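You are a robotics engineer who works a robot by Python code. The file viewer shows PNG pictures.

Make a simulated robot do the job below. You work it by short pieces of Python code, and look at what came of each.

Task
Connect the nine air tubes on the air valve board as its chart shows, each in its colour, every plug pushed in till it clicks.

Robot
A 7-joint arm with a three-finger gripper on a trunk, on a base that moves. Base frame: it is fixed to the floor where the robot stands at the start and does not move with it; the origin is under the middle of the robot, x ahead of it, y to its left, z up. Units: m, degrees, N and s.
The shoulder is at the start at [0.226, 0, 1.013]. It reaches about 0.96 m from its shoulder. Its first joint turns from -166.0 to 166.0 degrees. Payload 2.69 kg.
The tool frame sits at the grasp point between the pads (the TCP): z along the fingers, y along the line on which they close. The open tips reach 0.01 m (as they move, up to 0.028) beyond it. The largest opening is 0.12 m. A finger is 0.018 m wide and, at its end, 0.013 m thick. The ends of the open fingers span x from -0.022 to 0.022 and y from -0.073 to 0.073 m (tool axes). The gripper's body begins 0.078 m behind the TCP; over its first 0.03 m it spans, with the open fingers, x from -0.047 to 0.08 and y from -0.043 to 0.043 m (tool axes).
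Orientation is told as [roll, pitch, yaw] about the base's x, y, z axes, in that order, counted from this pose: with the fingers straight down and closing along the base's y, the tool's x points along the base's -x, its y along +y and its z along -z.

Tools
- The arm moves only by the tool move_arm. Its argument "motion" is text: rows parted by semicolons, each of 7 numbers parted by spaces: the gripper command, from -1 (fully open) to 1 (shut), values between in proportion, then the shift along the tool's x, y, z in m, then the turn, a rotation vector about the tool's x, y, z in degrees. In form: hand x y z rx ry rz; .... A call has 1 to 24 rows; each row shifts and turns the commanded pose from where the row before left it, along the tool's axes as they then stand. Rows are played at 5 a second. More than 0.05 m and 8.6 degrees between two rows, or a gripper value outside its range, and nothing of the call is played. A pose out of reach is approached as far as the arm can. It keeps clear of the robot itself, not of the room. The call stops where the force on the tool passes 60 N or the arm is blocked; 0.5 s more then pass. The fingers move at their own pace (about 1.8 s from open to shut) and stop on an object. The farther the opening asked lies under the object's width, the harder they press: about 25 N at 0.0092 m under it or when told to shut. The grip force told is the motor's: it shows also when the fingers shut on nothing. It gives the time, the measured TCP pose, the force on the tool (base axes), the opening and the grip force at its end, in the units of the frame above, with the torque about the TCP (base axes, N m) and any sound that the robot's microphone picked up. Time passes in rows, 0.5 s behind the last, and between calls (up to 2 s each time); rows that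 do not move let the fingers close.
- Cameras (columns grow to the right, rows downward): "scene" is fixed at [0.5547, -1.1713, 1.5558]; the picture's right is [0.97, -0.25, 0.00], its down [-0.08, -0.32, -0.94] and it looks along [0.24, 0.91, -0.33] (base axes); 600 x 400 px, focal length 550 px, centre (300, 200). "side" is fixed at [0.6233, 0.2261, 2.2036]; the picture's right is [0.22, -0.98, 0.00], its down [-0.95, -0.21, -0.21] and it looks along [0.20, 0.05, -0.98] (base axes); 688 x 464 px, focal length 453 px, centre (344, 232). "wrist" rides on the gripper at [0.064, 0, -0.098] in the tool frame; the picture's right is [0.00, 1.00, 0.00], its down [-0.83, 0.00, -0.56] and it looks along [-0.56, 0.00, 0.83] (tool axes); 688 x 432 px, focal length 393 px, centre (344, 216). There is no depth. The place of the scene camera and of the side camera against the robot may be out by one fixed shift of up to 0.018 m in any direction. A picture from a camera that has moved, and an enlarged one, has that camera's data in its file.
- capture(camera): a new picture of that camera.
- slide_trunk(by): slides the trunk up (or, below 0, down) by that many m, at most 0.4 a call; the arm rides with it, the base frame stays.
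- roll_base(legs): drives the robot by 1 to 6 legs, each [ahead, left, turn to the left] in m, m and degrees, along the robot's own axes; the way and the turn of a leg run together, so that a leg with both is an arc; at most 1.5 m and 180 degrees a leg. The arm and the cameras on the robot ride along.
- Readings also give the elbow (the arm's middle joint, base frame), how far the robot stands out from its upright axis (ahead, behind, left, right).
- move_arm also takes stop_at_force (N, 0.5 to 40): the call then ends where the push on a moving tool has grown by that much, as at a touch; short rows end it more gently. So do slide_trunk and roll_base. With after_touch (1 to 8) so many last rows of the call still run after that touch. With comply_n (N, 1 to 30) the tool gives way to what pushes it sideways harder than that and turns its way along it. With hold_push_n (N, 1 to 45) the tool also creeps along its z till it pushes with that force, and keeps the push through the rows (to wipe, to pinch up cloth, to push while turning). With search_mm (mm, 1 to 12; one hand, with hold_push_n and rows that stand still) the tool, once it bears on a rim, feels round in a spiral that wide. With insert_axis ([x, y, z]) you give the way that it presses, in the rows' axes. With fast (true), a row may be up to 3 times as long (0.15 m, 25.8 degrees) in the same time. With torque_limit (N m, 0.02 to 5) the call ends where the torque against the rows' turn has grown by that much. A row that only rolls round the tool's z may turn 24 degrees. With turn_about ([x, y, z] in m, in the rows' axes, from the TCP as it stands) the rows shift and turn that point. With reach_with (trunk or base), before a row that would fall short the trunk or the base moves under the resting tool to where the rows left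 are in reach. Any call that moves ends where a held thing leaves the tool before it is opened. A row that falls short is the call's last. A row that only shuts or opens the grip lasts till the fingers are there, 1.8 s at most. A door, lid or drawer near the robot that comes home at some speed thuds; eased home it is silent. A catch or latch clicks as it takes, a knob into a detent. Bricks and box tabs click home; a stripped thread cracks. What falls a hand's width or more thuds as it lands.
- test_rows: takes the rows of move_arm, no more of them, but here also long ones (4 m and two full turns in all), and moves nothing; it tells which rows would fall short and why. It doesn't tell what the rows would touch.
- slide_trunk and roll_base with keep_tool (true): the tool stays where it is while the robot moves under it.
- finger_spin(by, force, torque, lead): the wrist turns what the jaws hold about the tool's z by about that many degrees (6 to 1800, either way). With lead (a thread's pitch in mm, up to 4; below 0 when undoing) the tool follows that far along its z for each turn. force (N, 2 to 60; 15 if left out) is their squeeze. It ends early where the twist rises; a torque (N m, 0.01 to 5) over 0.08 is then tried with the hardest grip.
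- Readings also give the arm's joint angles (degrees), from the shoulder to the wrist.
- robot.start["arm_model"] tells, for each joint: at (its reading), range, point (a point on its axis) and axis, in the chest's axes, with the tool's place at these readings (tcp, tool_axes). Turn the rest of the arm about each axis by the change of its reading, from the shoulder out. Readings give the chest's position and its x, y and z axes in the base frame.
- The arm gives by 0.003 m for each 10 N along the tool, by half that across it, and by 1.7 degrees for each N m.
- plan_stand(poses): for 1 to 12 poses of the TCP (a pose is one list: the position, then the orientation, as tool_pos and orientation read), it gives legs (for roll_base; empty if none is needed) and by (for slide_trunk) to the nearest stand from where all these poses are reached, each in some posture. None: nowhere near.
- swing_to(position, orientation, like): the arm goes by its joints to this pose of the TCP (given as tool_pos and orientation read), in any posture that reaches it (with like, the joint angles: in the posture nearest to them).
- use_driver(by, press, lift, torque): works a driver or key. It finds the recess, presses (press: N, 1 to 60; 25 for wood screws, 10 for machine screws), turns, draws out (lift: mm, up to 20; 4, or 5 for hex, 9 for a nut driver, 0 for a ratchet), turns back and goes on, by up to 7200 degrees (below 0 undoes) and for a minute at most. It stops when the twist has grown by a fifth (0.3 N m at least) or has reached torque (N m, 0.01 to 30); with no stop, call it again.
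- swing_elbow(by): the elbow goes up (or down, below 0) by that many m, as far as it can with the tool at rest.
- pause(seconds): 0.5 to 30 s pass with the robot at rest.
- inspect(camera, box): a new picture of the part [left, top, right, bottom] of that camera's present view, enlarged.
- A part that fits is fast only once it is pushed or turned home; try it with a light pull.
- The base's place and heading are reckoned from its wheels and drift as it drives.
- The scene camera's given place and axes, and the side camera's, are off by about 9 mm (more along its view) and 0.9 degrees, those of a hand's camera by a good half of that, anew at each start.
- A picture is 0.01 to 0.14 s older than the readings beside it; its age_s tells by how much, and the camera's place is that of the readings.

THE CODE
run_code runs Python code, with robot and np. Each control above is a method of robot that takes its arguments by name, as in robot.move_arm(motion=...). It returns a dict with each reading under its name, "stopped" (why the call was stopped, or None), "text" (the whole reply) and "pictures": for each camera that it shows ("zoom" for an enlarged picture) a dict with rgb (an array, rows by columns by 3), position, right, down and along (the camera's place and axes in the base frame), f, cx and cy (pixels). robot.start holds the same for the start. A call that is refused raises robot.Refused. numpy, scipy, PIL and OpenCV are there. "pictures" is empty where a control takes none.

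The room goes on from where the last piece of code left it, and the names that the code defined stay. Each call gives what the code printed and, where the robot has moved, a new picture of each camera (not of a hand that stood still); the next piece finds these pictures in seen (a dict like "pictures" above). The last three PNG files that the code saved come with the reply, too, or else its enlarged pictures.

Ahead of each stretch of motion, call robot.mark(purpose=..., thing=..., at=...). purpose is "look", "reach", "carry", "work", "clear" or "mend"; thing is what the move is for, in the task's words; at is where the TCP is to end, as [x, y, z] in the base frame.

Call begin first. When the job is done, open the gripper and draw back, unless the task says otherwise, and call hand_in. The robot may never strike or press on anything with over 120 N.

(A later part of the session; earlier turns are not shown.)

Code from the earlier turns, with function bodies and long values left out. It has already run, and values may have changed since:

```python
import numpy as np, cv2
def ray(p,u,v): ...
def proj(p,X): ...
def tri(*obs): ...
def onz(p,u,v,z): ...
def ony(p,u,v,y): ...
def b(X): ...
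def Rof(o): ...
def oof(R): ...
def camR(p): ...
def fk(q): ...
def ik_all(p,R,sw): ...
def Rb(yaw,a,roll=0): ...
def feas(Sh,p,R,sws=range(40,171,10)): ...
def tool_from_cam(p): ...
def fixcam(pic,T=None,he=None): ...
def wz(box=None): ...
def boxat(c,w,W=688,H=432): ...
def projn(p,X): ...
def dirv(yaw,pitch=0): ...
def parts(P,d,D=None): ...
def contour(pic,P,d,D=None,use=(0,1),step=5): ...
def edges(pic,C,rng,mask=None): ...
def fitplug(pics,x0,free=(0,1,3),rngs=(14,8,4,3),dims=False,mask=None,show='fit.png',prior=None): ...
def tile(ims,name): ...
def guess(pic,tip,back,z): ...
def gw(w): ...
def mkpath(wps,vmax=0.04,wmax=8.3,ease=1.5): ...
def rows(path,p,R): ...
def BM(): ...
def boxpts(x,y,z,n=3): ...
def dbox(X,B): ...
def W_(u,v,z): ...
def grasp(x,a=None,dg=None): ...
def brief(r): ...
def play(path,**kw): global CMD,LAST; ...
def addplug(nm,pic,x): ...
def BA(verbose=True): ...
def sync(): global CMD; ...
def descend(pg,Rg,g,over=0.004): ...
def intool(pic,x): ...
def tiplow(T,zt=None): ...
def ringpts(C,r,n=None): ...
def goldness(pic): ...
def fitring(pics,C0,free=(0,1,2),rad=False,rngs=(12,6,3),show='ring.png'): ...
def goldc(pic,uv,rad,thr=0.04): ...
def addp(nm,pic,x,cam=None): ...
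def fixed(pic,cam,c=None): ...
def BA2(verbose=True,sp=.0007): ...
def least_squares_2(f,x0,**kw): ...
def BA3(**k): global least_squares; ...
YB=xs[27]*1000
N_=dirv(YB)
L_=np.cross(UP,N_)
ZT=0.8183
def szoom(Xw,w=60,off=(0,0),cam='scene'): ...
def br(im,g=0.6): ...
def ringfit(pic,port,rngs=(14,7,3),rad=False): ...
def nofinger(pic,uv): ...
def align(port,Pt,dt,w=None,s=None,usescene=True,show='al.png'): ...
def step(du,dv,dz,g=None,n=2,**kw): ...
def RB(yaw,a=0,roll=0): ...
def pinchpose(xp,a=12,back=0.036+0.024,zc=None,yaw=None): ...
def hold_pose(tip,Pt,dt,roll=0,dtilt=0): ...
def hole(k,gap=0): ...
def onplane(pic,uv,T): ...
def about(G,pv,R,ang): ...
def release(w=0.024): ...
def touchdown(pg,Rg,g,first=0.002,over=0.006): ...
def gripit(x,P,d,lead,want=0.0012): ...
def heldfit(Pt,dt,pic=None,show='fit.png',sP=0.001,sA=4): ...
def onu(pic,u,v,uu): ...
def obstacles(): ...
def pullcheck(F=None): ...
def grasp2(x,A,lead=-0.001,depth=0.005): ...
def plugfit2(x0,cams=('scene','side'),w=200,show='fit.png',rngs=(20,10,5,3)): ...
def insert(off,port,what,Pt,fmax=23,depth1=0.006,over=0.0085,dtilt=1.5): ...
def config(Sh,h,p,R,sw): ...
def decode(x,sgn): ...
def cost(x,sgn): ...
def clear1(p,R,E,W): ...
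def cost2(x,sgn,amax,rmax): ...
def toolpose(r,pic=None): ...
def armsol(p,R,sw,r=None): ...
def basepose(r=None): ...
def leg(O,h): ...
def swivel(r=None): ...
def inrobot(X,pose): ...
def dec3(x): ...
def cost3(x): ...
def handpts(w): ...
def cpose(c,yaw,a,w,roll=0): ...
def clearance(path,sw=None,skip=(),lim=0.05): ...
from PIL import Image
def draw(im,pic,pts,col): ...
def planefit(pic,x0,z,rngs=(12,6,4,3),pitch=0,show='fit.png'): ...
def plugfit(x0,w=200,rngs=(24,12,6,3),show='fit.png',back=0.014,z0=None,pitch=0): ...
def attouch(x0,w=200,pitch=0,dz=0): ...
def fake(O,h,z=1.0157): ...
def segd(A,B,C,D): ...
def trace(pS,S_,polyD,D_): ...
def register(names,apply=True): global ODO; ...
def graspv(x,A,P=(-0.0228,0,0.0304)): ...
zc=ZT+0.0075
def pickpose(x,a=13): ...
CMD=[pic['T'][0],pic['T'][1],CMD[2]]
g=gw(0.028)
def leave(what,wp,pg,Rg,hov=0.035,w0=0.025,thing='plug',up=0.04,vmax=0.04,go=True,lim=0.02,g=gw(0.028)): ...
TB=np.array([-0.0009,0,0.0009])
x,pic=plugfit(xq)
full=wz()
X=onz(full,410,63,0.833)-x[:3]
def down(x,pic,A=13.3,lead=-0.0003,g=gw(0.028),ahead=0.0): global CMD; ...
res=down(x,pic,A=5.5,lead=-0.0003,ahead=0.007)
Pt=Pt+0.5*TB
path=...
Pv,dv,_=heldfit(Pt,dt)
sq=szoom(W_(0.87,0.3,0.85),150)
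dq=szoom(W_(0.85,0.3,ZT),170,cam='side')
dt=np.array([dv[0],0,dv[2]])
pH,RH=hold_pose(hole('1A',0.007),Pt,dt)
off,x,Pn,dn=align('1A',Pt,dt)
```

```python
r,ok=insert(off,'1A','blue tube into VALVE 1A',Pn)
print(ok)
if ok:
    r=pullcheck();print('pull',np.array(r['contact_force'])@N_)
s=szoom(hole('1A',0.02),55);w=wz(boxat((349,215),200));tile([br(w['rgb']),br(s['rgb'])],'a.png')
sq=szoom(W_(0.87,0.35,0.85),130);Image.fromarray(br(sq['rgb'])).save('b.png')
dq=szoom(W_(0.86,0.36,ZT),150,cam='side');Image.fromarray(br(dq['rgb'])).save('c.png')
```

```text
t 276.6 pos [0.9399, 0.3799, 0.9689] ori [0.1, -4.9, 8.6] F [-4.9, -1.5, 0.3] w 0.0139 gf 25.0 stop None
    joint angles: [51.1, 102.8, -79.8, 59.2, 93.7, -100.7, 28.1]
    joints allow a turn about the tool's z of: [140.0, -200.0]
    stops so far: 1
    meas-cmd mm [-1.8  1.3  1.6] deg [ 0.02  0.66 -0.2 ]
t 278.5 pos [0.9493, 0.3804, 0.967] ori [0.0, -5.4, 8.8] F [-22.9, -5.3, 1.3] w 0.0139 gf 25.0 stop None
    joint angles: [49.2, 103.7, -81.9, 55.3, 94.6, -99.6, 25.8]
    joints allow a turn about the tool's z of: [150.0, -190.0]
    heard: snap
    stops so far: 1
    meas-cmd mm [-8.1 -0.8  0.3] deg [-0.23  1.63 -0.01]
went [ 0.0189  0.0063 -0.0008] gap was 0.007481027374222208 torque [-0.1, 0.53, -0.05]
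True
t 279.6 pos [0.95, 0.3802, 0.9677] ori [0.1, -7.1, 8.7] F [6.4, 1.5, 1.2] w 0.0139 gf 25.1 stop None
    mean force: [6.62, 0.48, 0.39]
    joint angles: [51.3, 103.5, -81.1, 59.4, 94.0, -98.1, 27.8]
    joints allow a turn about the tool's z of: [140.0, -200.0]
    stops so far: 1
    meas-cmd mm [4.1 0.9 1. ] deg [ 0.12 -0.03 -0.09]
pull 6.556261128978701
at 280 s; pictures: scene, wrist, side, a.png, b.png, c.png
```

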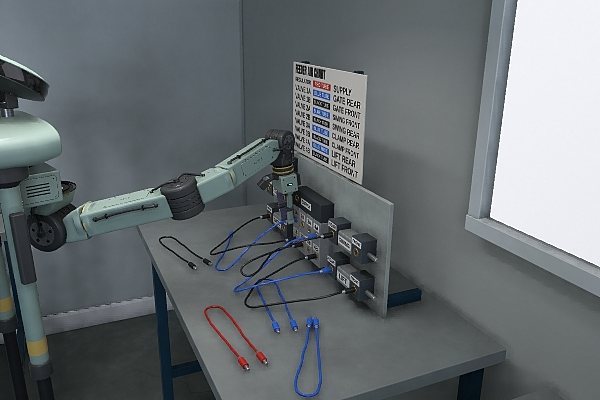

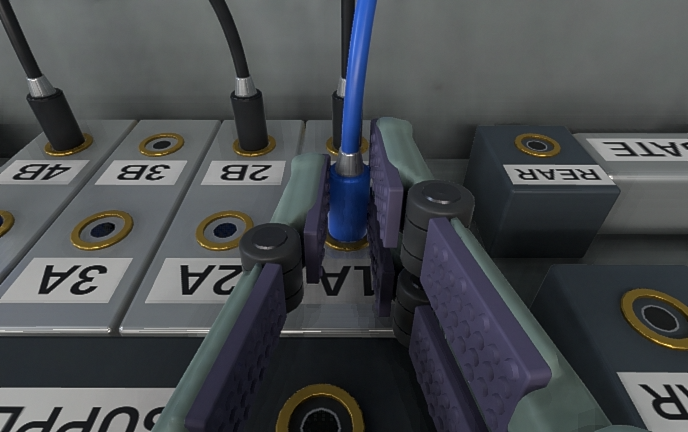

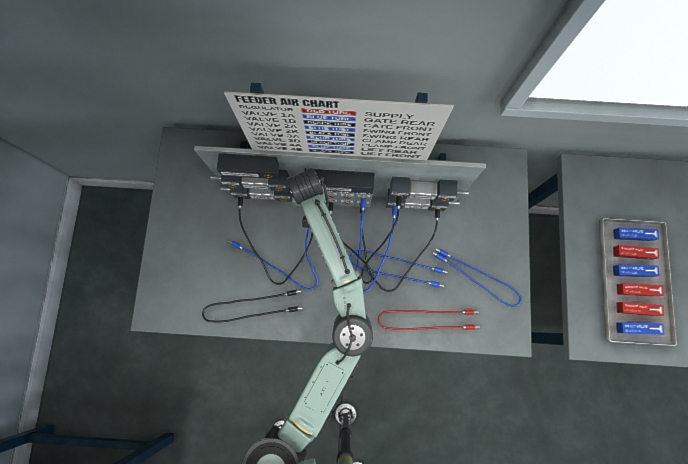

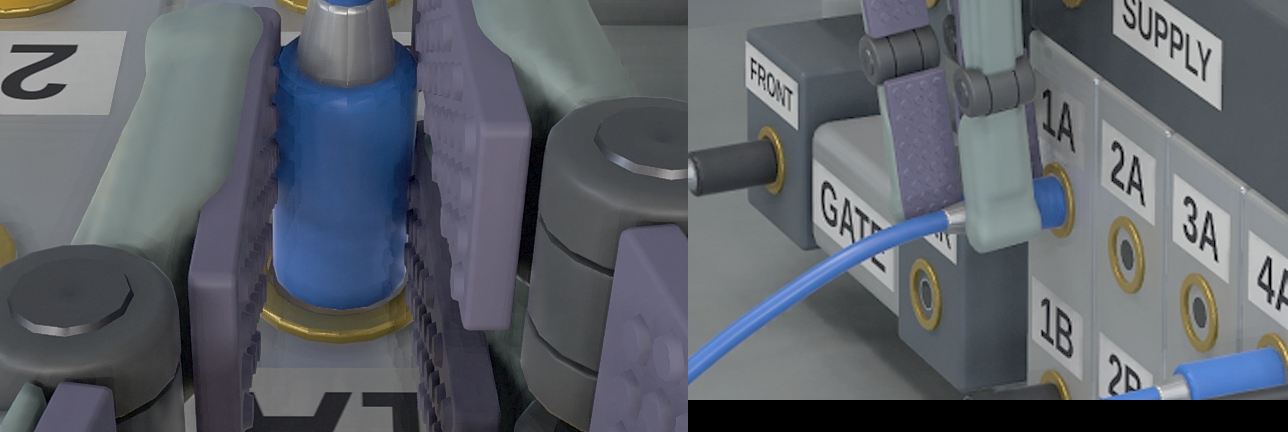

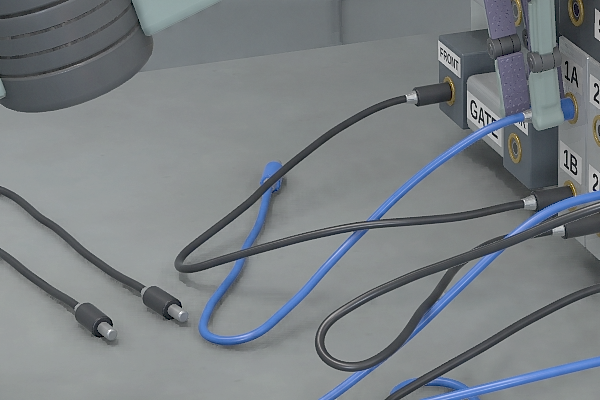

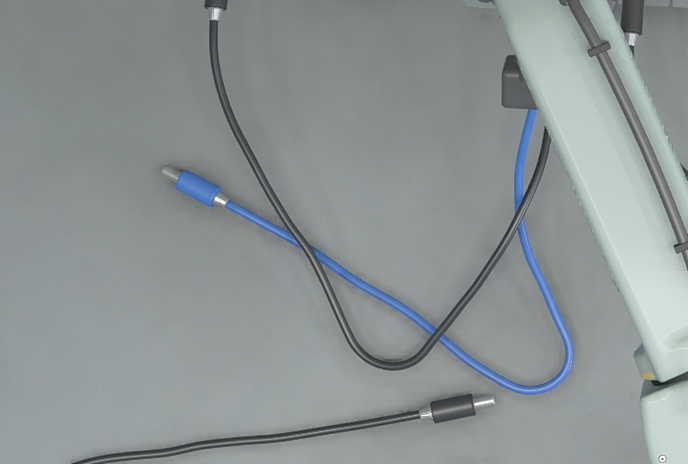

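```python
xq,e,g_=fitplug([dq],guess(dq,(163,170),(217,197),zc),free=(0,1,3),rngs=(8,5,3),show=None);xq=xq[:5];print(b(xq[:3]),xq[3]-YB,e,g_)
pg,Rg,_,_,_=grasp2(xq,13.3,lead=-0.0003)
path=leave('blue tube plug in VALVE 1A',[(W_(0.92,0.35,0.99),RB(30,10),g)],pg,Rg,thing='blue tube plug')
x,pic=plugfit(xq)
```

```text
[0.8889 0.474  0.8258] 66.77816906289398 0.25177959828286545 0.8666666666666667
grasp: hand tilt 13.3 P [-0.0209  0.      0.0317] overlap 2.3 tip over table mm 0.7 touch True
t 280.6 pos [0.9467, 0.3798, 0.9665] ori [0.1, -7.1, 8.7] F [0.2, 0.5, -0.7] w 0.0251 gf 0.1 stop None
    mean force: [-0.13, -0.03, -0.54]
    joint angles: [51.3, 103.5, -81.0, 59.4, 94.0, -98.2, 27.9]
    joints allow a turn about the tool's z of: [140.0, -200.0]
    stops so far: 1
    meas-cmd mm [-2.4 -0.8 -0.3] deg [ 0.03  0.04 -0.12]
clear {'fing': (0.002, 'valve', 0), 'link': (0.008, 'valve', 0), 'body': (0.016, 'valve', 0), 'box': (0.019, 'valve', 0)}
q min [  49.   94.  -84.   59.   94. -101.   -4.] max [ 56. 106. -76.  93. 100. -82.  28.]
t 283.4 pos [0.7901, 0.5859, 0.8875] ori [0.6, -13.2, 75.8] F [1.0, 0.6, 0.5] w 0.0278 gf 0.0 stop None
    joint angles: [48.0, 92.7, -78.0, 92.4, 94.6, -88.7, -3.6]
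    joints allow a turn about the tool's z of: [180.0, -160.0]
    stops so far: 1
    meas-cmd mm [-3.6  1.4  0.7] deg [0.05 0.59 0.11]
plug [0.889  0.472  0.8268] yaw 66.0 moved mm [ 0.4 -1.9  1. ] fit 0.03 0.95 edge 2.69
at 283 s; pictures: scene, wrist, side, fit.png
```

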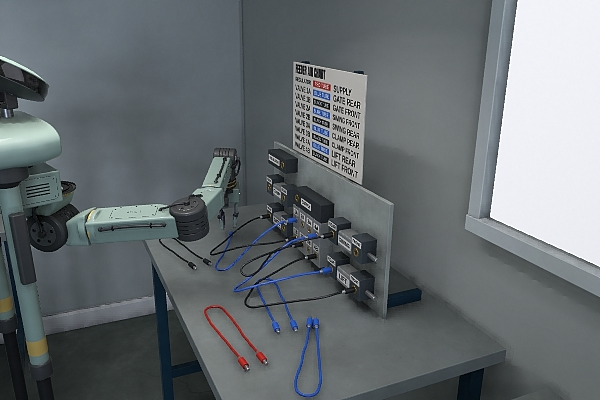

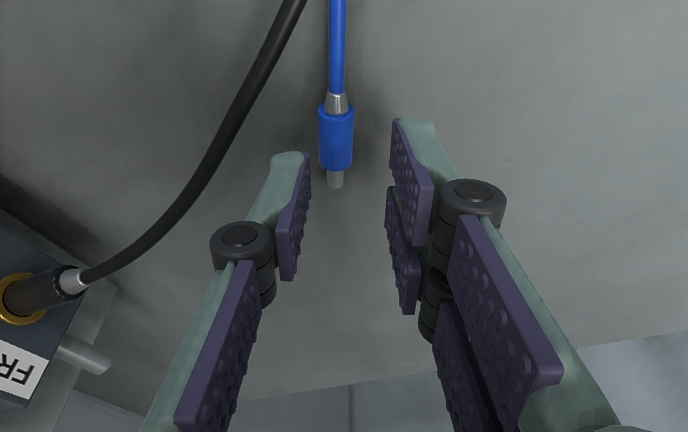

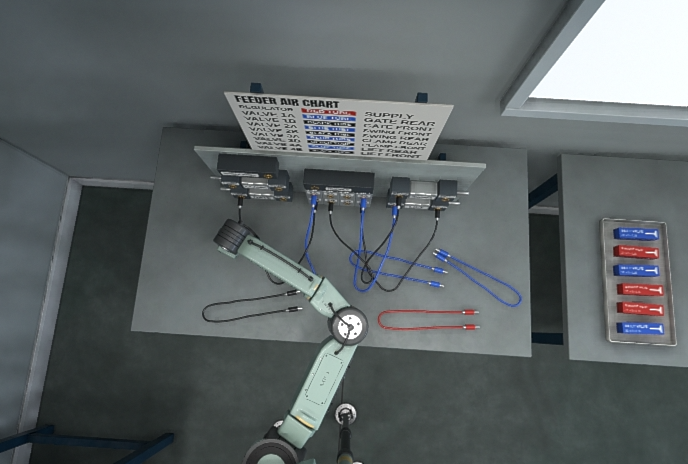

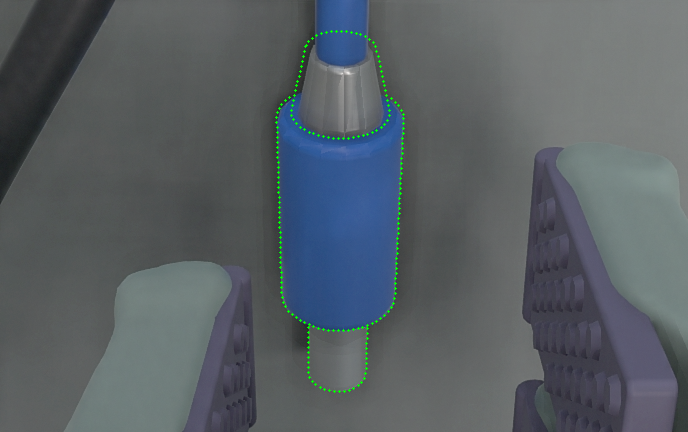

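```python
res=down(x,pic,A=13.3,lead=-0.0003)
```

```text
grasp: hand tilt 13.3 P [-0.0209  0.      0.0317] overlap 2.3 tip over table mm 0.7 touch True
t 284.4 pos [0.7944, 0.5816, 0.8579] ori [0.0, -13.0, 75.0] F [0.2, -0.7, 0.3] w 0.0278 gf 0.0 stop None
    joint angles: [48.7, 91.0, -80.6, 93.2, 92.2, -86.2, -3.1]
    joints allow a turn about the tool's z of: [170.0, -170.0]
    stops so far: 1
    meas-cmd mm [ 0.7 -1.1  1.6] deg [-0.29  0.08 -0.07]
t 286.4 pos [0.7948, 0.5805, 0.8527] ori [0.0, -13.0, 75.0] F [0.2, -0.1, 0.5] w 0.0278 gf 0.0 stop stopped in row 7: the force on the tool changed by as much as was asked; the commanded pose now lies on the row's line, as far along as the tool got
    joint angles: [48.9, 90.4, -80.8, 93.4, 91.7, -86.0, -3.1]
    joints allow a turn about the tool's z of: [170.0, -170.0]
    stops so far: 1
    stopped in row 7: the force on the tool changed by as much as was asked; the commanded pose now lies on the row's line, as far along as the tool got
plug [0.8887 0.4713 0.8271] yaw 66.1 moved mm [-0.2 -0.8  0.3] fit 0.5 0.91 edge 2.51
table at 0.8196 in tool [-0.0216  0.0014  0.0309] [-0.9741  0.0019  0.2259] lead mm 0.12 rear overlap 1.72
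vis (array([-0.0226,  0.0014,  0.0323]), array([-0.973 ,  0.0014,  0.2309])) 0.05 1.0
at 286 s; pictures: scene, wrist, side, fit.png, fit2.png
```

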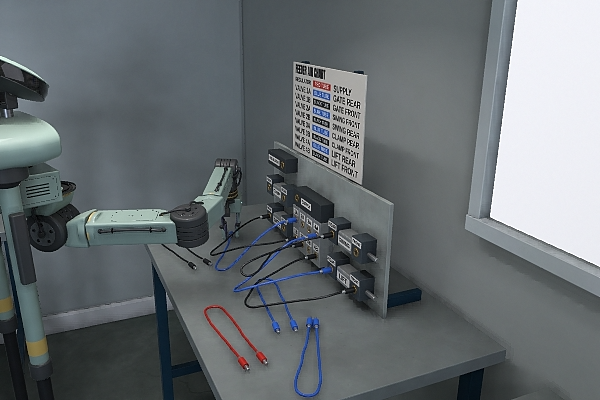

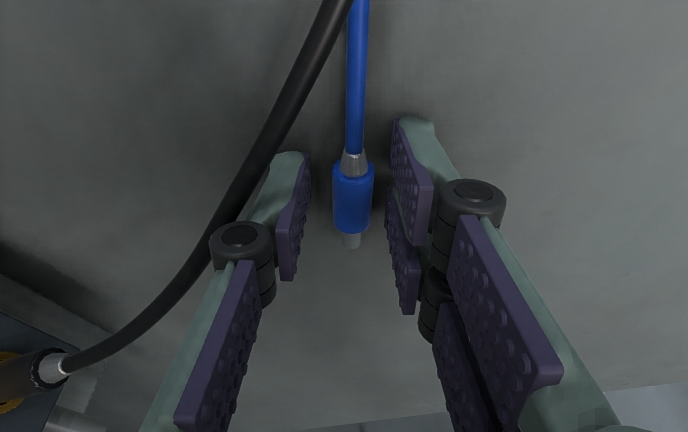

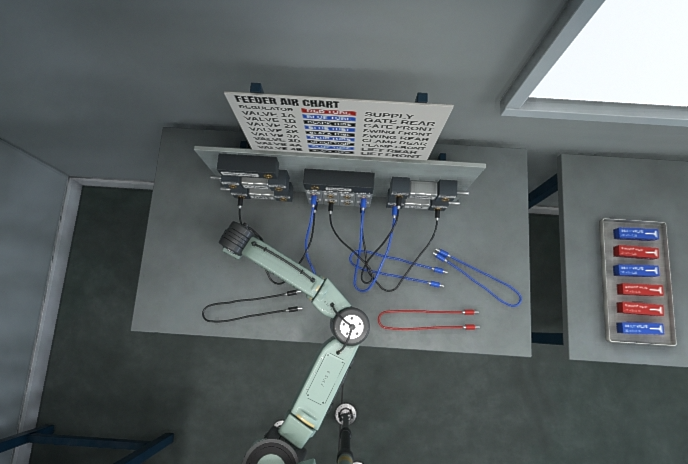

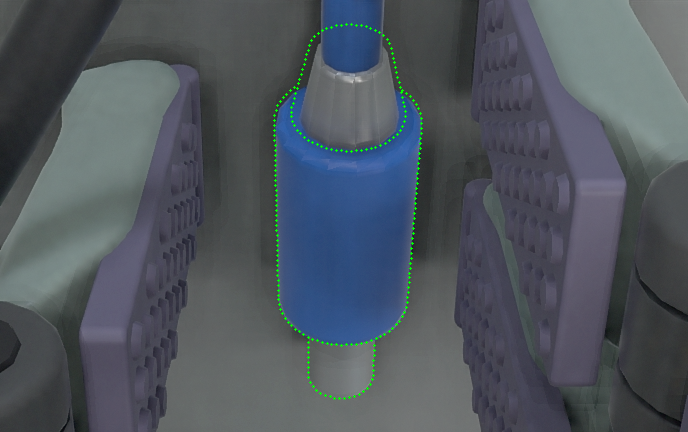

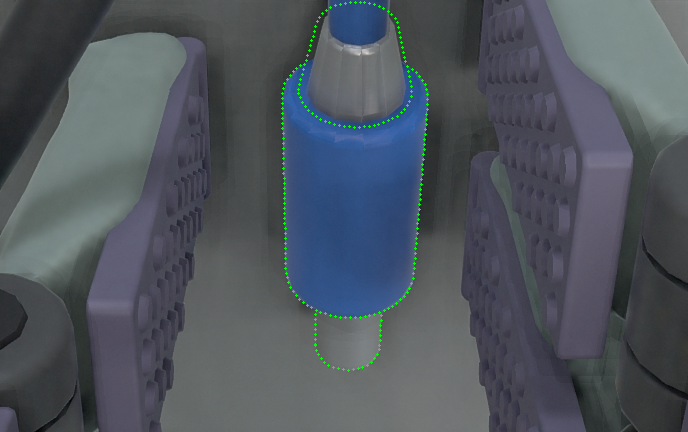

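```python
Pt,dt=gripit(*res,want=-0.0009);Pt=Pt+TB
pH,RH=hold_pose(hole('gateR',0.007),Pt,dt)
robot.mark(purpose='carry',thing='blue tube plug',at=list(map(float,pH)))
path=mkpath([tuple(CMD),(W_(0.855,0.455,0.865),RB(70,13),1),(W_(0.77,0.455,0.885),RB(88,13),1),(W_(0.735,0.42,0.94),RB(88,13),1)],vmax=0.018,wmax=6,ease=2)
clearance(path,lim=0.03);play(path);print(swivel())
Pv,dv,_=heldfit(Pt,dt)
sq=szoom(W_(0.82,0.35,0.85),130);Image.fromarray(br(sq['rgb'])).save('b.png')
dq=szoom(W_(0.82,0.36,ZT),150,cam='side');Image.fromarray(br(dq['rgb'])).save('c.png')
```

```text
t 287.2 pos [0.794, 0.5833, 0.8526] ori [0.1, -13.1, 74.3] F [-0.2, 0.5, -0.1] w 0.0143 gf 24.5 stop None
    joint angles: [48.8, 90.4, -80.9, 93.4, 91.6, -86.0, -2.6]
    joints allow a turn about the tool's z of: [170.0, -170.0]
    stops so far: 1
    meas-cmd mm [-0.9  1.1  0.3] deg [ 0.07  0.1  -0.77]
clear {}
q min [ 49.  91. -81.  94.  92. -93. -12.] max [ 60.  96. -70. 116. 107. -86.  -4.]
t 290.2 pos [0.6565, 0.5333, 0.939] ori [-0.1, -13.2, 96.4] F [-0.1, -0.1, 0.3] w 0.014 gf 24.9 stop None
    joint angles: [59.3, 93.6, -68.7, 116.3, 105.3, -94.1, -9.3]
    joints allow a turn about the tool's z of: [190.0, -160.0]
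    stops so far: 1
    meas-cmd mm [-0.4 -0.5 -1. ] deg [ 0.21 -0.07 -0.67]
81.56255561122782
held: P [-0.0226 -0.0001  0.0333] d [-0.9741 -0.0036  0.226 ] tilt 13.1 rear [0.0047 0.     0.027 ] fit 0.44 0.9
at 290 s; pictures: scene, wrist, side, fit.png, b.png, c.png
```

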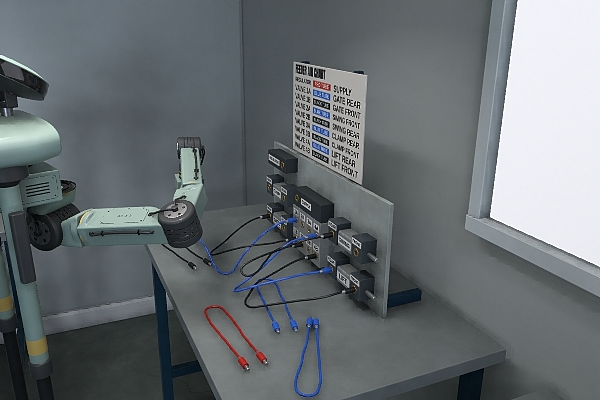

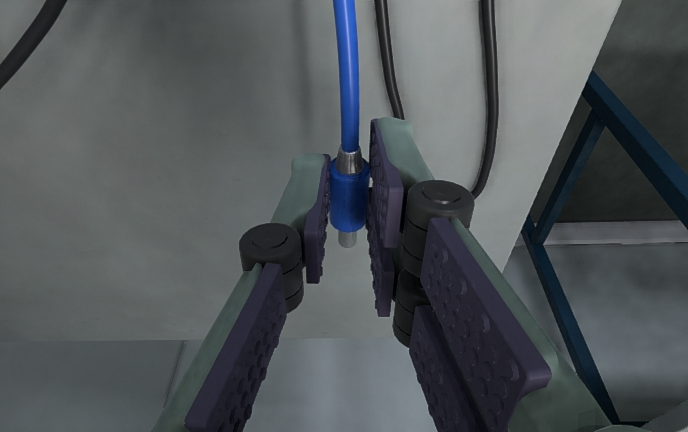

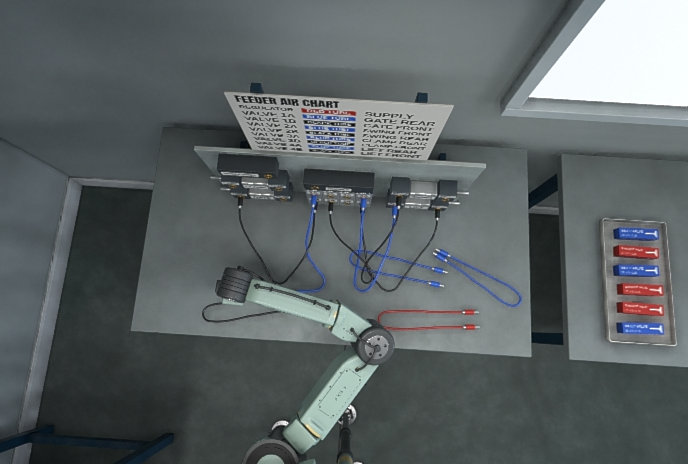

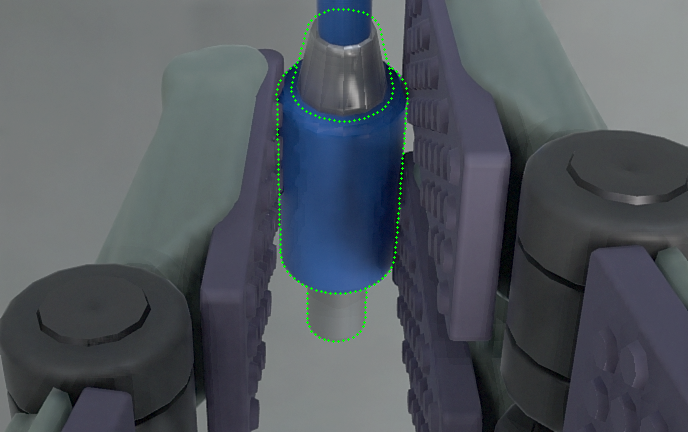

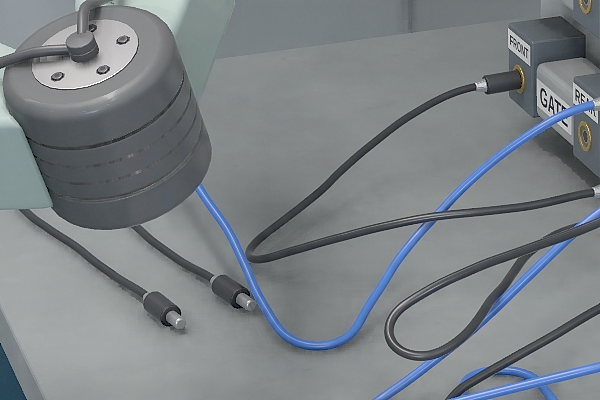

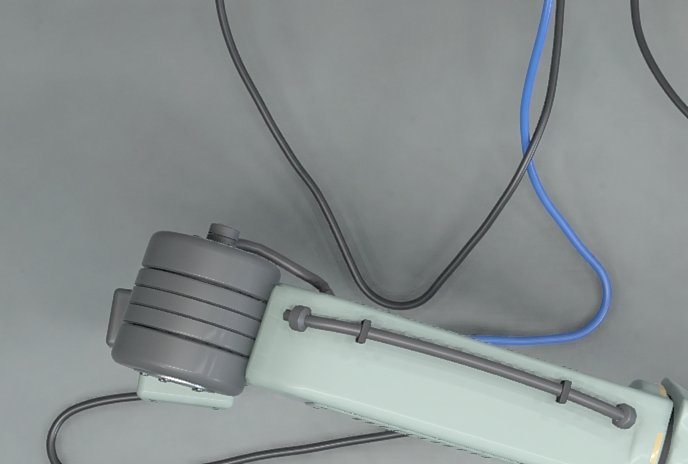

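```python
path=mkpath([tuple(CMD),(W_(0.80,0.39,0.985),RB(60,13),1),(W_(0.89,0.345,0.965),RB(22,13),1),(pH-0.02*N_+[0,0,0.006],RH,1),(pH,RH,1)],vmax=0.02,wmax=7,ease=2)
clearance(path,lim=0.03);play(path);print(swivel())
Pv,dv,_=heldfit(Pt,dt)
off,x,Pn,dn=align('gateR',Pt,dt)
sq=szoom(W_(0.86,0.33,0.85),130);Image.fromarray(br(sq['rgb'])).save('b.png')
```

```text
clear {'fing': (0.022, 'cylLlo', 17), 'box': (0.022, 'cylLhi', 17)}
q min [ 50.  93. -77.  79.  81. -98.  -9.] max [ 59.  98. -66. 116. 106. -95.  48.]
t 294.1 pos [0.9086, 0.4729, 0.9064] ori [-0.2, -13.4, 8.7] F [0.6, 0.4, -0.3] w 0.0145 gf 25.0 stop None
    joint angles: [51.5, 100.5, -84.6, 79.0, 89.5, -88.2, 46.6]
    joints allow a turn about the tool's z of: [120.0, -210.0]
    stops so far: 1
    meas-cmd mm [-1.2 -1.2  2.2] deg [-0.14 -0.37 -0.39]
92.60276474062195
held: P [-0.0227  0.      0.0334] d [-0.9753  0.0072  0.2207] tilt 12.7 rear [ 0.0046 -0.0002  0.0272] fit 0.47 0.91
 ring off mm [-1.02  0.01] 72 0.5
 ring off mm [0.62 0.05] 93 0.01
tip - hole mm (in,left,up) [-7.92  0.01  0.81] yaw 0.3 pitch 0.4 fit 0.47 0.88 | held [-0.0219  0.      0.0323] [-0.9744  0.0098  0.2246]
at 294 s; pictures: scene, wrist, side, fit.png, al.png, b.png
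```

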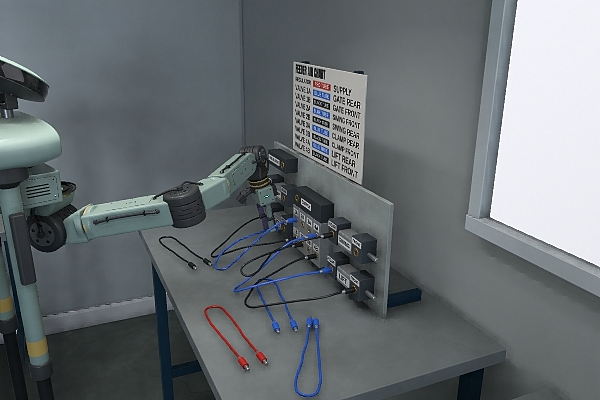

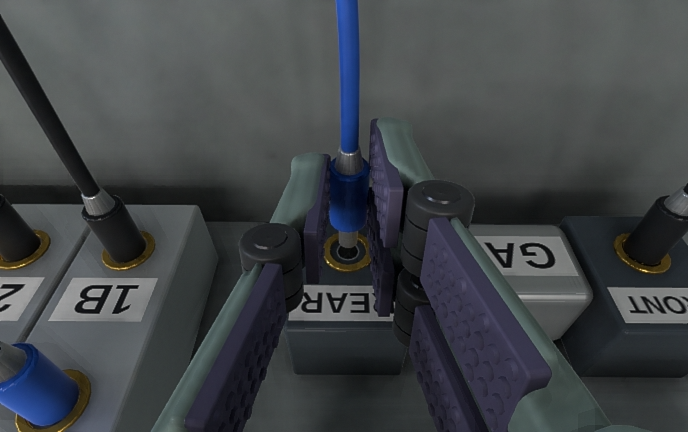

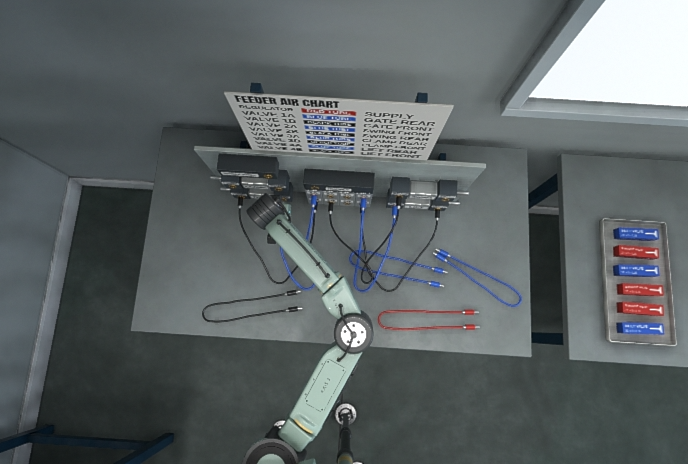

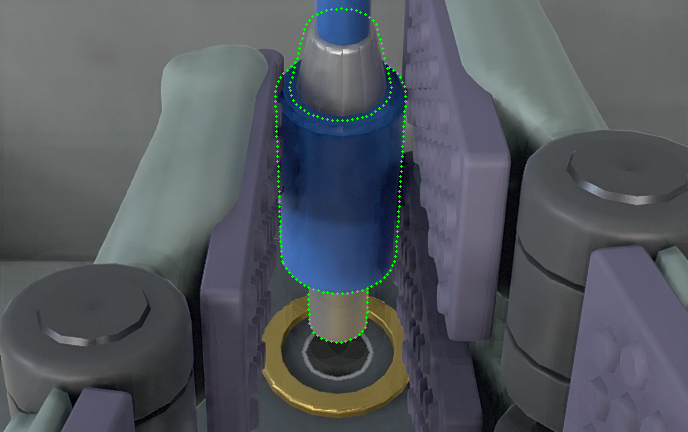

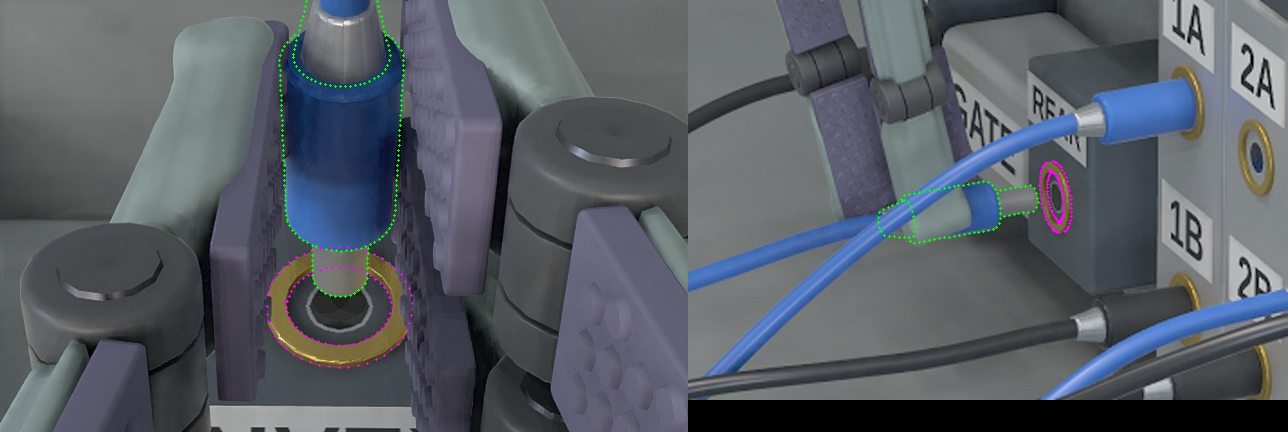

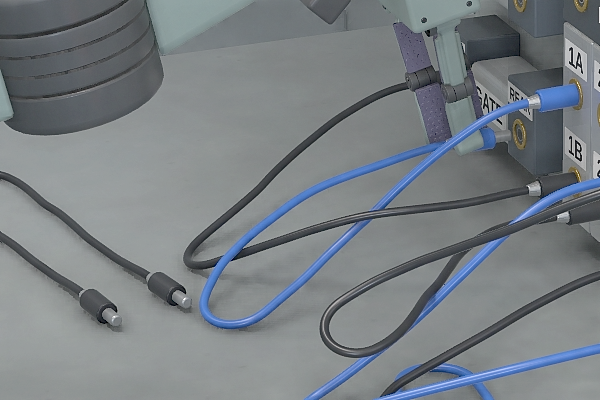

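```python
r,ok=insert(off,'gateR','blue tube into GATE REAR',Pn)
print(ok)
if ok:
    r=pullcheck();print('pull',np.array(r['contact_force'])@N_)
s=szoom(hole('gateR',0.02),55);w=wz(boxat((349,215),200));tile([br(w['rgb']),br(s['rgb'])],'a.png')
dq=szoom(W_(0.80,0.3,ZT),200,cam='side');Image.fromarray(br(dq['rgb'])).save('c.png')
```

```text
t 295.8 pos [0.9204, 0.4751, 0.9054] ori [-0.3, -13.3, 8.5] F [-3.7, -2.2, 1.7] w 0.0145 gf 24.9 stop None
    joint angles: [49.7, 100.1, -84.8, 75.4, 89.0, -88.3, 44.9]
    joints allow a turn about the tool's z of: [120.0, -210.0]
    stops so far: 1
    meas-cmd mm [-1.7 -0.1  0.8] deg [-0.08  0.07 -0.33]
t 297.9 pos [0.9312, 0.4773, 0.9044] ori [-0.2, -13.4, 8.6] F [-20.2, -5.9, 2.3] w 0.0139 gf 24.9 stop None
    joint angles: [48.2, 99.6, -84.8, 72.2, 88.5, -88.2, 43.1]
    joints allow a turn about the tool's z of: [130.0, -210.0]
    heard: snap
    stops so far: 1
    meas-cmd mm [-6.5 -0.3  0.6] deg [-0.19  1.47 -0.21]
went [ 0.0209  0.0045 -0.001 ] gap was 0.00792140121638457 torque [-0.1, 0.45, -0.02]
True
t 299.1 pos [0.9306, 0.4753, 0.9037] ori [0.2, -15.1, 8.5] F [7.9, 2.3, 0.2] w 0.0139 gf 25.1 stop None
    mean force: [7.09, 2.47, -0.08]
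    joint angles: [49.8, 100.2, -85.3, 75.2, 88.3, -86.2, 44.6]
    joints allow a turn about the tool's z of: [130.0, -210.0]
    stops so far: 1
    meas-cmd mm [ 3.4 -0.7 -0.1] deg [ 0.44 -0.16 -0.21]
pull 8.163410612343615
at 299 s; pictures: scene, wrist, side, a.png, c.png
```

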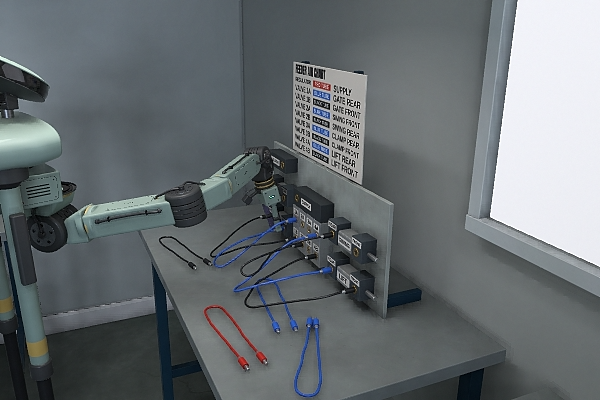

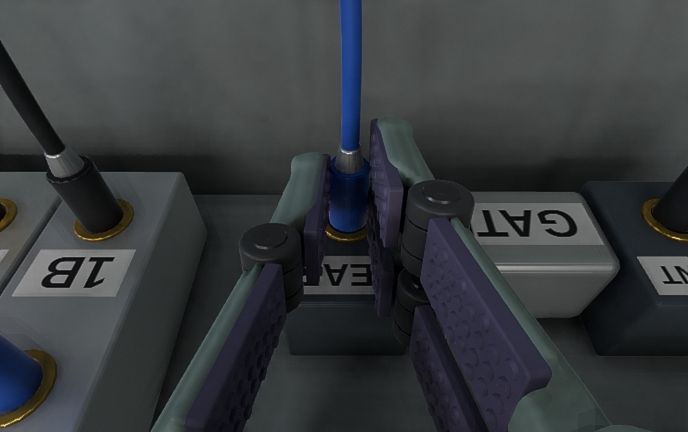

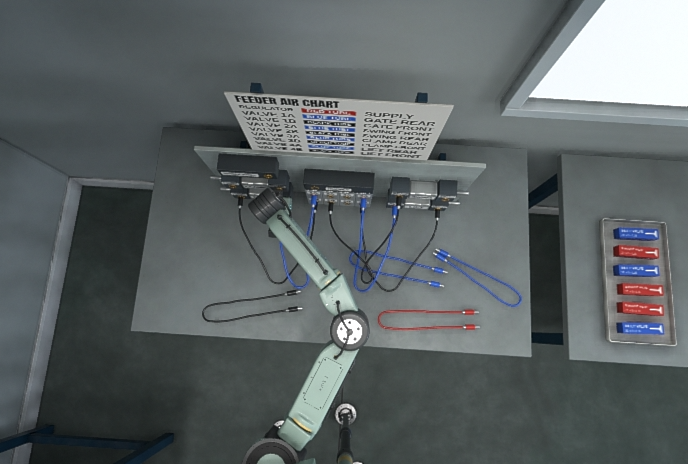

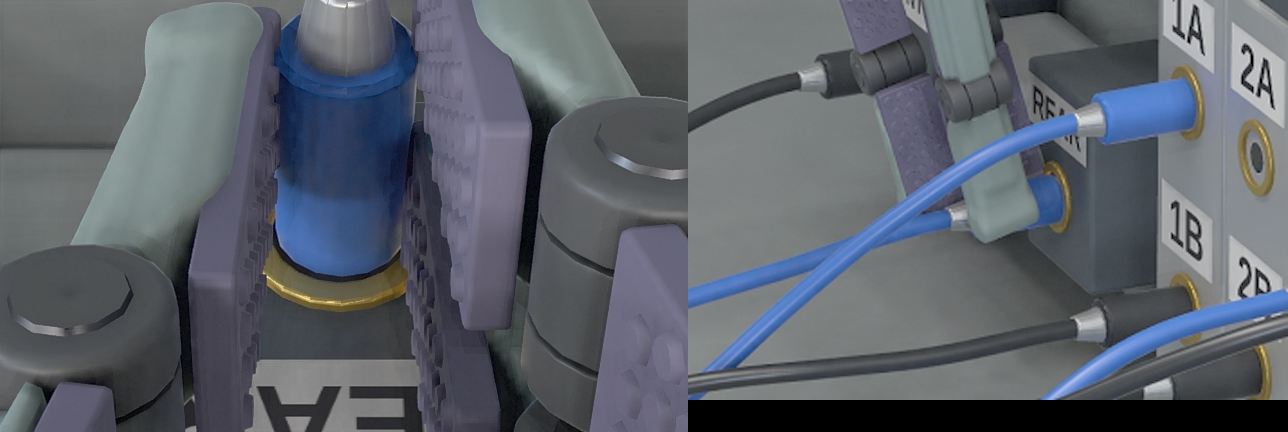

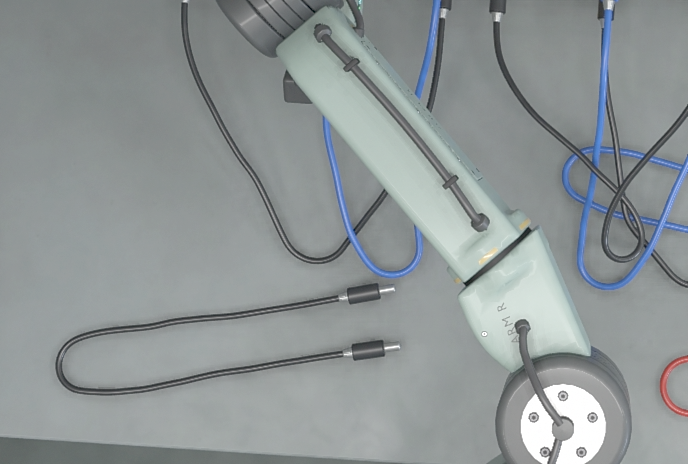

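```python
xq,e,g_=fitplug([dq],guess(dq,(395,289),(347,295),zc),free=(0,1,3),rngs=(6,4,3),show=None);xq=xq[:5];print(b(xq[:3]),xq[3]-YB,e,g_)
pg,Rg,_,_,_=grasp2(xq,13.3,lead=-0.0005)
path=leave('blue tube plug in GATE REAR',[(W_(0.87,0.315,0.97),RB(-35,13),g),(pg+[0,0,0.07],Rg,gw(0.025))],pg,Rg,thing='black tube plug',g=gw(0.025))
x,pic=plugfit(xq)
```

```text
[0.7519 0.2639 0.8258] -73.45436446544345 0.3615359964872098 1.0
grasp: hand tilt 13.3 P [-0.0207  0.      0.0316] overlap 2.5 tip over table mm 0.7 touch True
t 300.1 pos [0.9307, 0.4755, 0.9039] ori [0.2, -14.9, 8.7] F [0.2, 0.4, 0.1] w 0.025 gf 0.0 stop None
    mean force: [0.17, -0.37, -0.4]
    joint angles: [49.6, 100.2, -85.2, 74.8, 88.3, -86.4, 44.3]
    joints allow a turn about the tool's z of: [130.0, -210.0]
    stops so far: 1
    meas-cmd mm [ 1.1 -0.8  0.9] deg [0.02 0.17 0.08]
clear {'fing': (0.004, 'cylLlo', 0), 'box': (0.008, 'cylLhi', 0)}
q min [  50.   97.  -85.   76.   89. -108.   45.] max [ 67. 105. -73. 122. 100. -87. 147.]
t 303.1 pos [0.6832, 0.4063, 0.8888] ori [-0.4, -13.5, -64.4] F [-0.2, -0.5, 0.1] w 0.025 gf 0.0 stop None
    joint angles: [68.5, 109.8, -84.3, 121.3, 102.3, -95.6, 144.4]
    joints allow a turn about the tool's z of: [30.0, -310.0]
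    stops so far: 1
    meas-cmd mm [-3.1 -0.8  2. ] deg [-0.35  0.26 -0.09]
plug [0.7507 0.2626 0.8268] yaw -76.7 moved mm [-1.  -1.4  1. ] fit 0.94 0.73 edge 2.07
at 303 s; pictures: scene, wrist, side, fit.png
```

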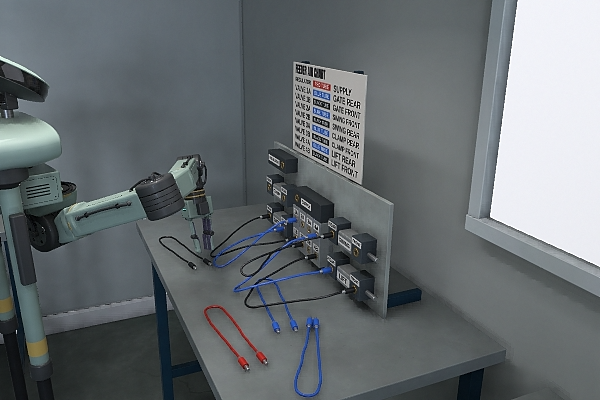

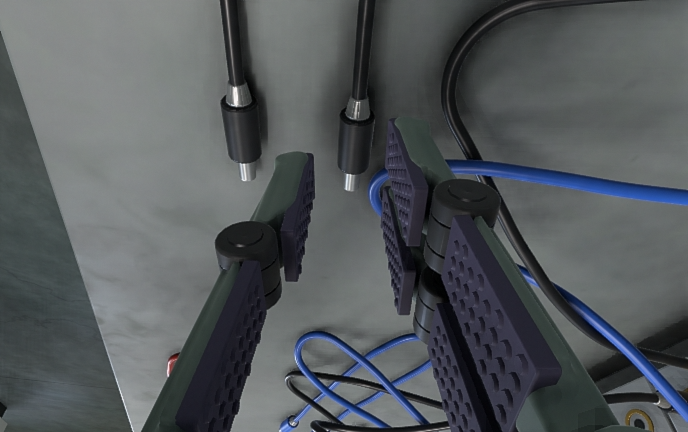

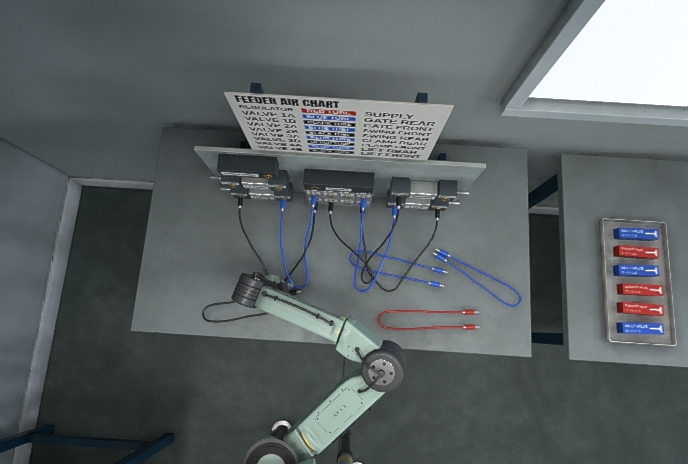

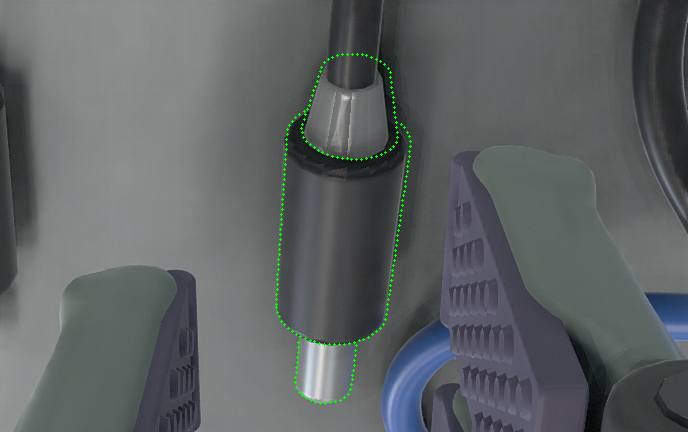

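```python
def down(x,pic,A=13.3,lead=-0.0003,g=gw(0.028),ahead=0.0,side=0.0):
    global CMD
    xx=np.array(x,float);xx[2]=ZT+0.0075
    pg,Rg,_,_,_=grasp2(xx,A,lead=lead);d=dirv(x[3]);n=dirv(x[3]+90)
    CMD=[pic['T'][0],pic['T'][1],CMD[2]]
    if ahead or side:
        o=ahead*d+side*n
        play(mkpath([tuple(CMD),(pg+o+[0,0,0.025],Rg,g),(pg+o+[0,0,0.006],Rg,g),(pg+[0,0,0.004],Rg,g)],vmax=0.010,ease=1.5))
        r=play([(pg+[0,0,z],Rg,g) for z in np.arange(0.003,-0.0061,-0.0012)],stop_at_force=3.5)
    else: r=touchdown(pg,Rg,g,first=0.003)
    res=attouch(x)
    w=wz(boxat((350,205),200))
    xc,e,g_=fitplug([w],res[0],free=(0,1,2,3,4),rngs=(8,5,3),mask=nofinger,show='fit2.png',prior=lambda z:[(z[4])/0.3]);print('vis',intool(w,xc),round(e,2),round(g_,2))
    return res
x[3]=YB-75.8;x[:3]-=0.0004*dirv(x[3]+90)
res=down(x,pic,A=13.3,lead=-0.0005,g=gw(0.025),ahead=-0.016)
```

```text
grasp: hand tilt 13.3 P [-0.0207  0.      0.0316] overlap 2.5 tip over table mm 0.7 touch True
t 304.8 pos [0.6877, 0.4068, 0.8551] ori [-0.1, -13.1, -66.7] F [-1.3, -0.2, 0.5] w 0.025 gf 0.1 stop None
    joint angles: [67.6, 107.8, -88.6, 121.7, 98.9, -92.9, 147.3]
    joints allow a turn about the tool's z of: [20.0, -320.0]
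    stops so far: 1
    meas-cmd mm [ 1.7  0.9 -0.7] deg [0.15 0.17 0.03]
t 306.3 pos [0.6874, 0.4074, 0.8527] ori [0.0, -13.0, -66.7] F [0.1, -0.2, 0.5] w 0.025 gf 0.1 stop stopped in row 5: the force on the tool changed by as much as was asked; the commanded pose now lies on the row's line, as far along as the tool got
    joint angles: [67.5, 107.5, -89.0, 121.8, 98.5, -92.8, 147.5]
    joints allow a turn about the tool's z of: [20.0, -320.0]
    stops so far: 1
    stopped in row 5: the force on the tool changed by as much as was asked; the commanded pose now lies on the row's line, as far along as the tool got
plug [0.7513 0.263  0.8272] yaw -76.7 moved mm [0.9 0.6 0.4] fit 0.89 0.68 edge 1.88
table at 0.8197 in tool [-0.0214 -0.0005  0.0309] [-0.9741 -0.0187  0.2255] lead mm -0.02 rear overlap 1.85
vis (array([-0.0242, -0.0005,  0.0346]), array([-0.9733, -0.0138,  0.2292])) 0.47 0.85
at 306 s; pictures: scene, wrist, side, fit.png, fit2.png
```

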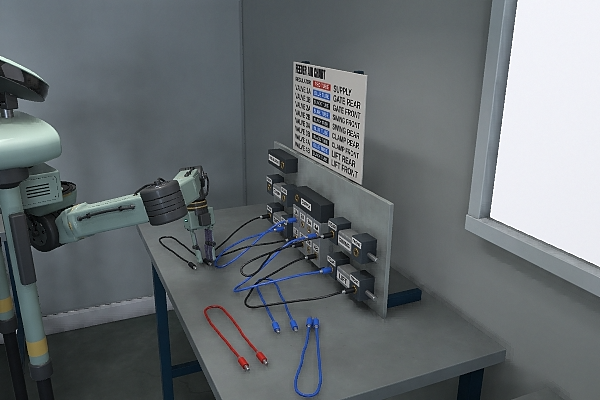

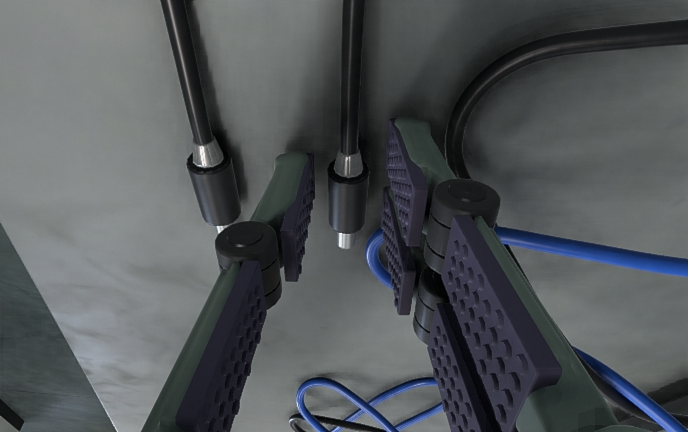

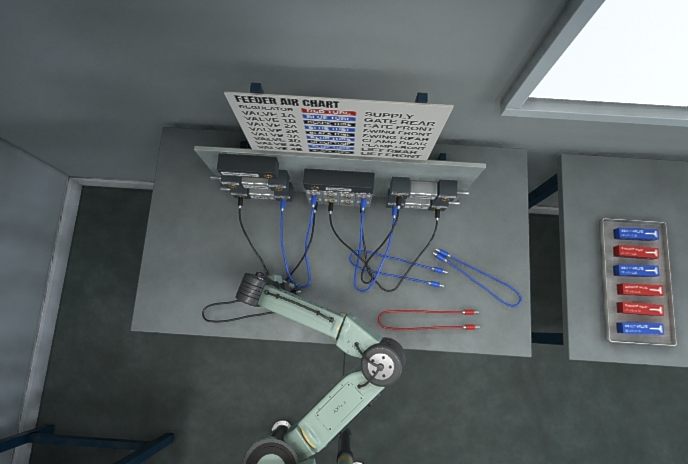

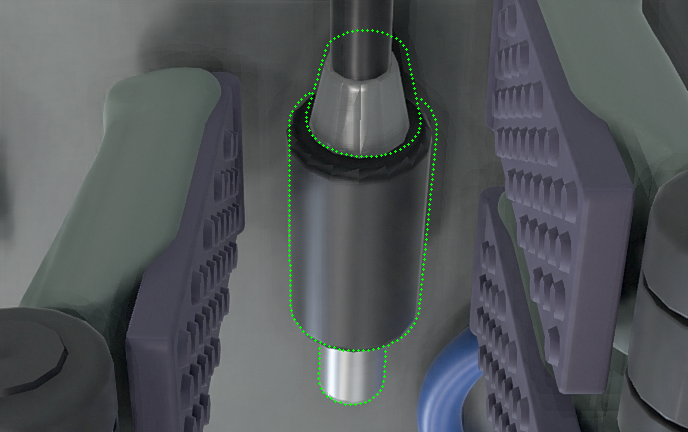

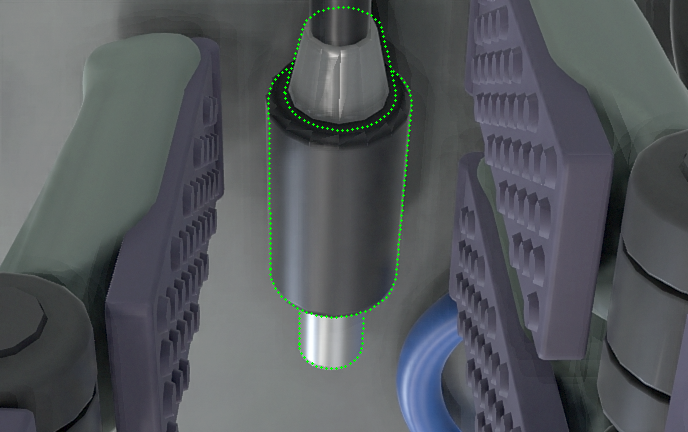

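```python
Pt,dt=gripit(*res,want=-0.001);Pt=Pt+TB
pH,RH=hold_pose(hole('clampF',0.007),Pt,dt)
robot.mark(purpose='carry',thing='black tube plug',at=list(map(float,pH)))
p0,Rr,_=CMD
path=mkpath([tuple(CMD),(p0+[0,0,0.035]-0.004*N_,Rr,1),(W_(0.80,0.34,0.97),RB(-55,13.3),1),(W_(0.90,0.425,1.012),RB(-14,13.3),1),(pH-0.02*N_,RH,1)],vmax=0.02,wmax=6,ease=2)
clearance(path+[(pH+0.021*N_,RH,1)],lim=0.03);play(path);print(swivel())
Pv,dv,_=heldfit(Pt,dt)
sq=szoom(W_(0.83,0.3,0.88),170);Image.fromarray(br(sq['rgb'])).save('b.png')
```

```text
t 307.1 pos [0.6871, 0.4068, 0.8521] ori [-0.1, -13.1, -66.7] F [-0.6, 0.3, -0.1] w 0.014 gf 24.2 stop None
    joint angles: [67.7, 107.5, -89.0, 121.9, 98.4, -92.8, 147.4]
    joints allow a turn about the tool's z of: [20.0, -320.0]
    stops so far: 1
    meas-cmd mm [-0.3  0.7 -0.4] deg [-0.08  0.02 -0.18]
clear {'fing': (0.0, 'cylLhi', 20), 'link': (0.019, 'reg', 20), 'body': (0.019, 'reg', 20), 'box': (0.001, 'reg', 20)}
q min [ 27. 108. -95.  52.  99. -99.  43.] max [ 69. 117. -80. 122. 105. -91. 147.]
t 311.5 pos [0.8706, 0.599, 1.0107] ori [-0.2, -13.3, 8.8] F [0.6, -1.2, 0.5] w 0.014 gf 25.5 stop None
    joint angles: [34.0, 109.0, -81.3, 66.5, 93.5, -97.3, 52.1]
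    joints allow a turn about the tool's z of: [120.0, -220.0]
    stops so far: 1
    meas-cmd mm [ 0.9 -0.1  0.6] deg [-0.15 -0.29 -0.29]
93.60462377872044
held: P [-0.0226 -0.0003  0.0319] d [-0.985  -0.0026  0.1723] tilt 9.9 rear [ 0.005  -0.0002  0.0271] fit 0.4 0.93
at 312 s; pictures: scene, wrist, side, fit.png, b.png
```

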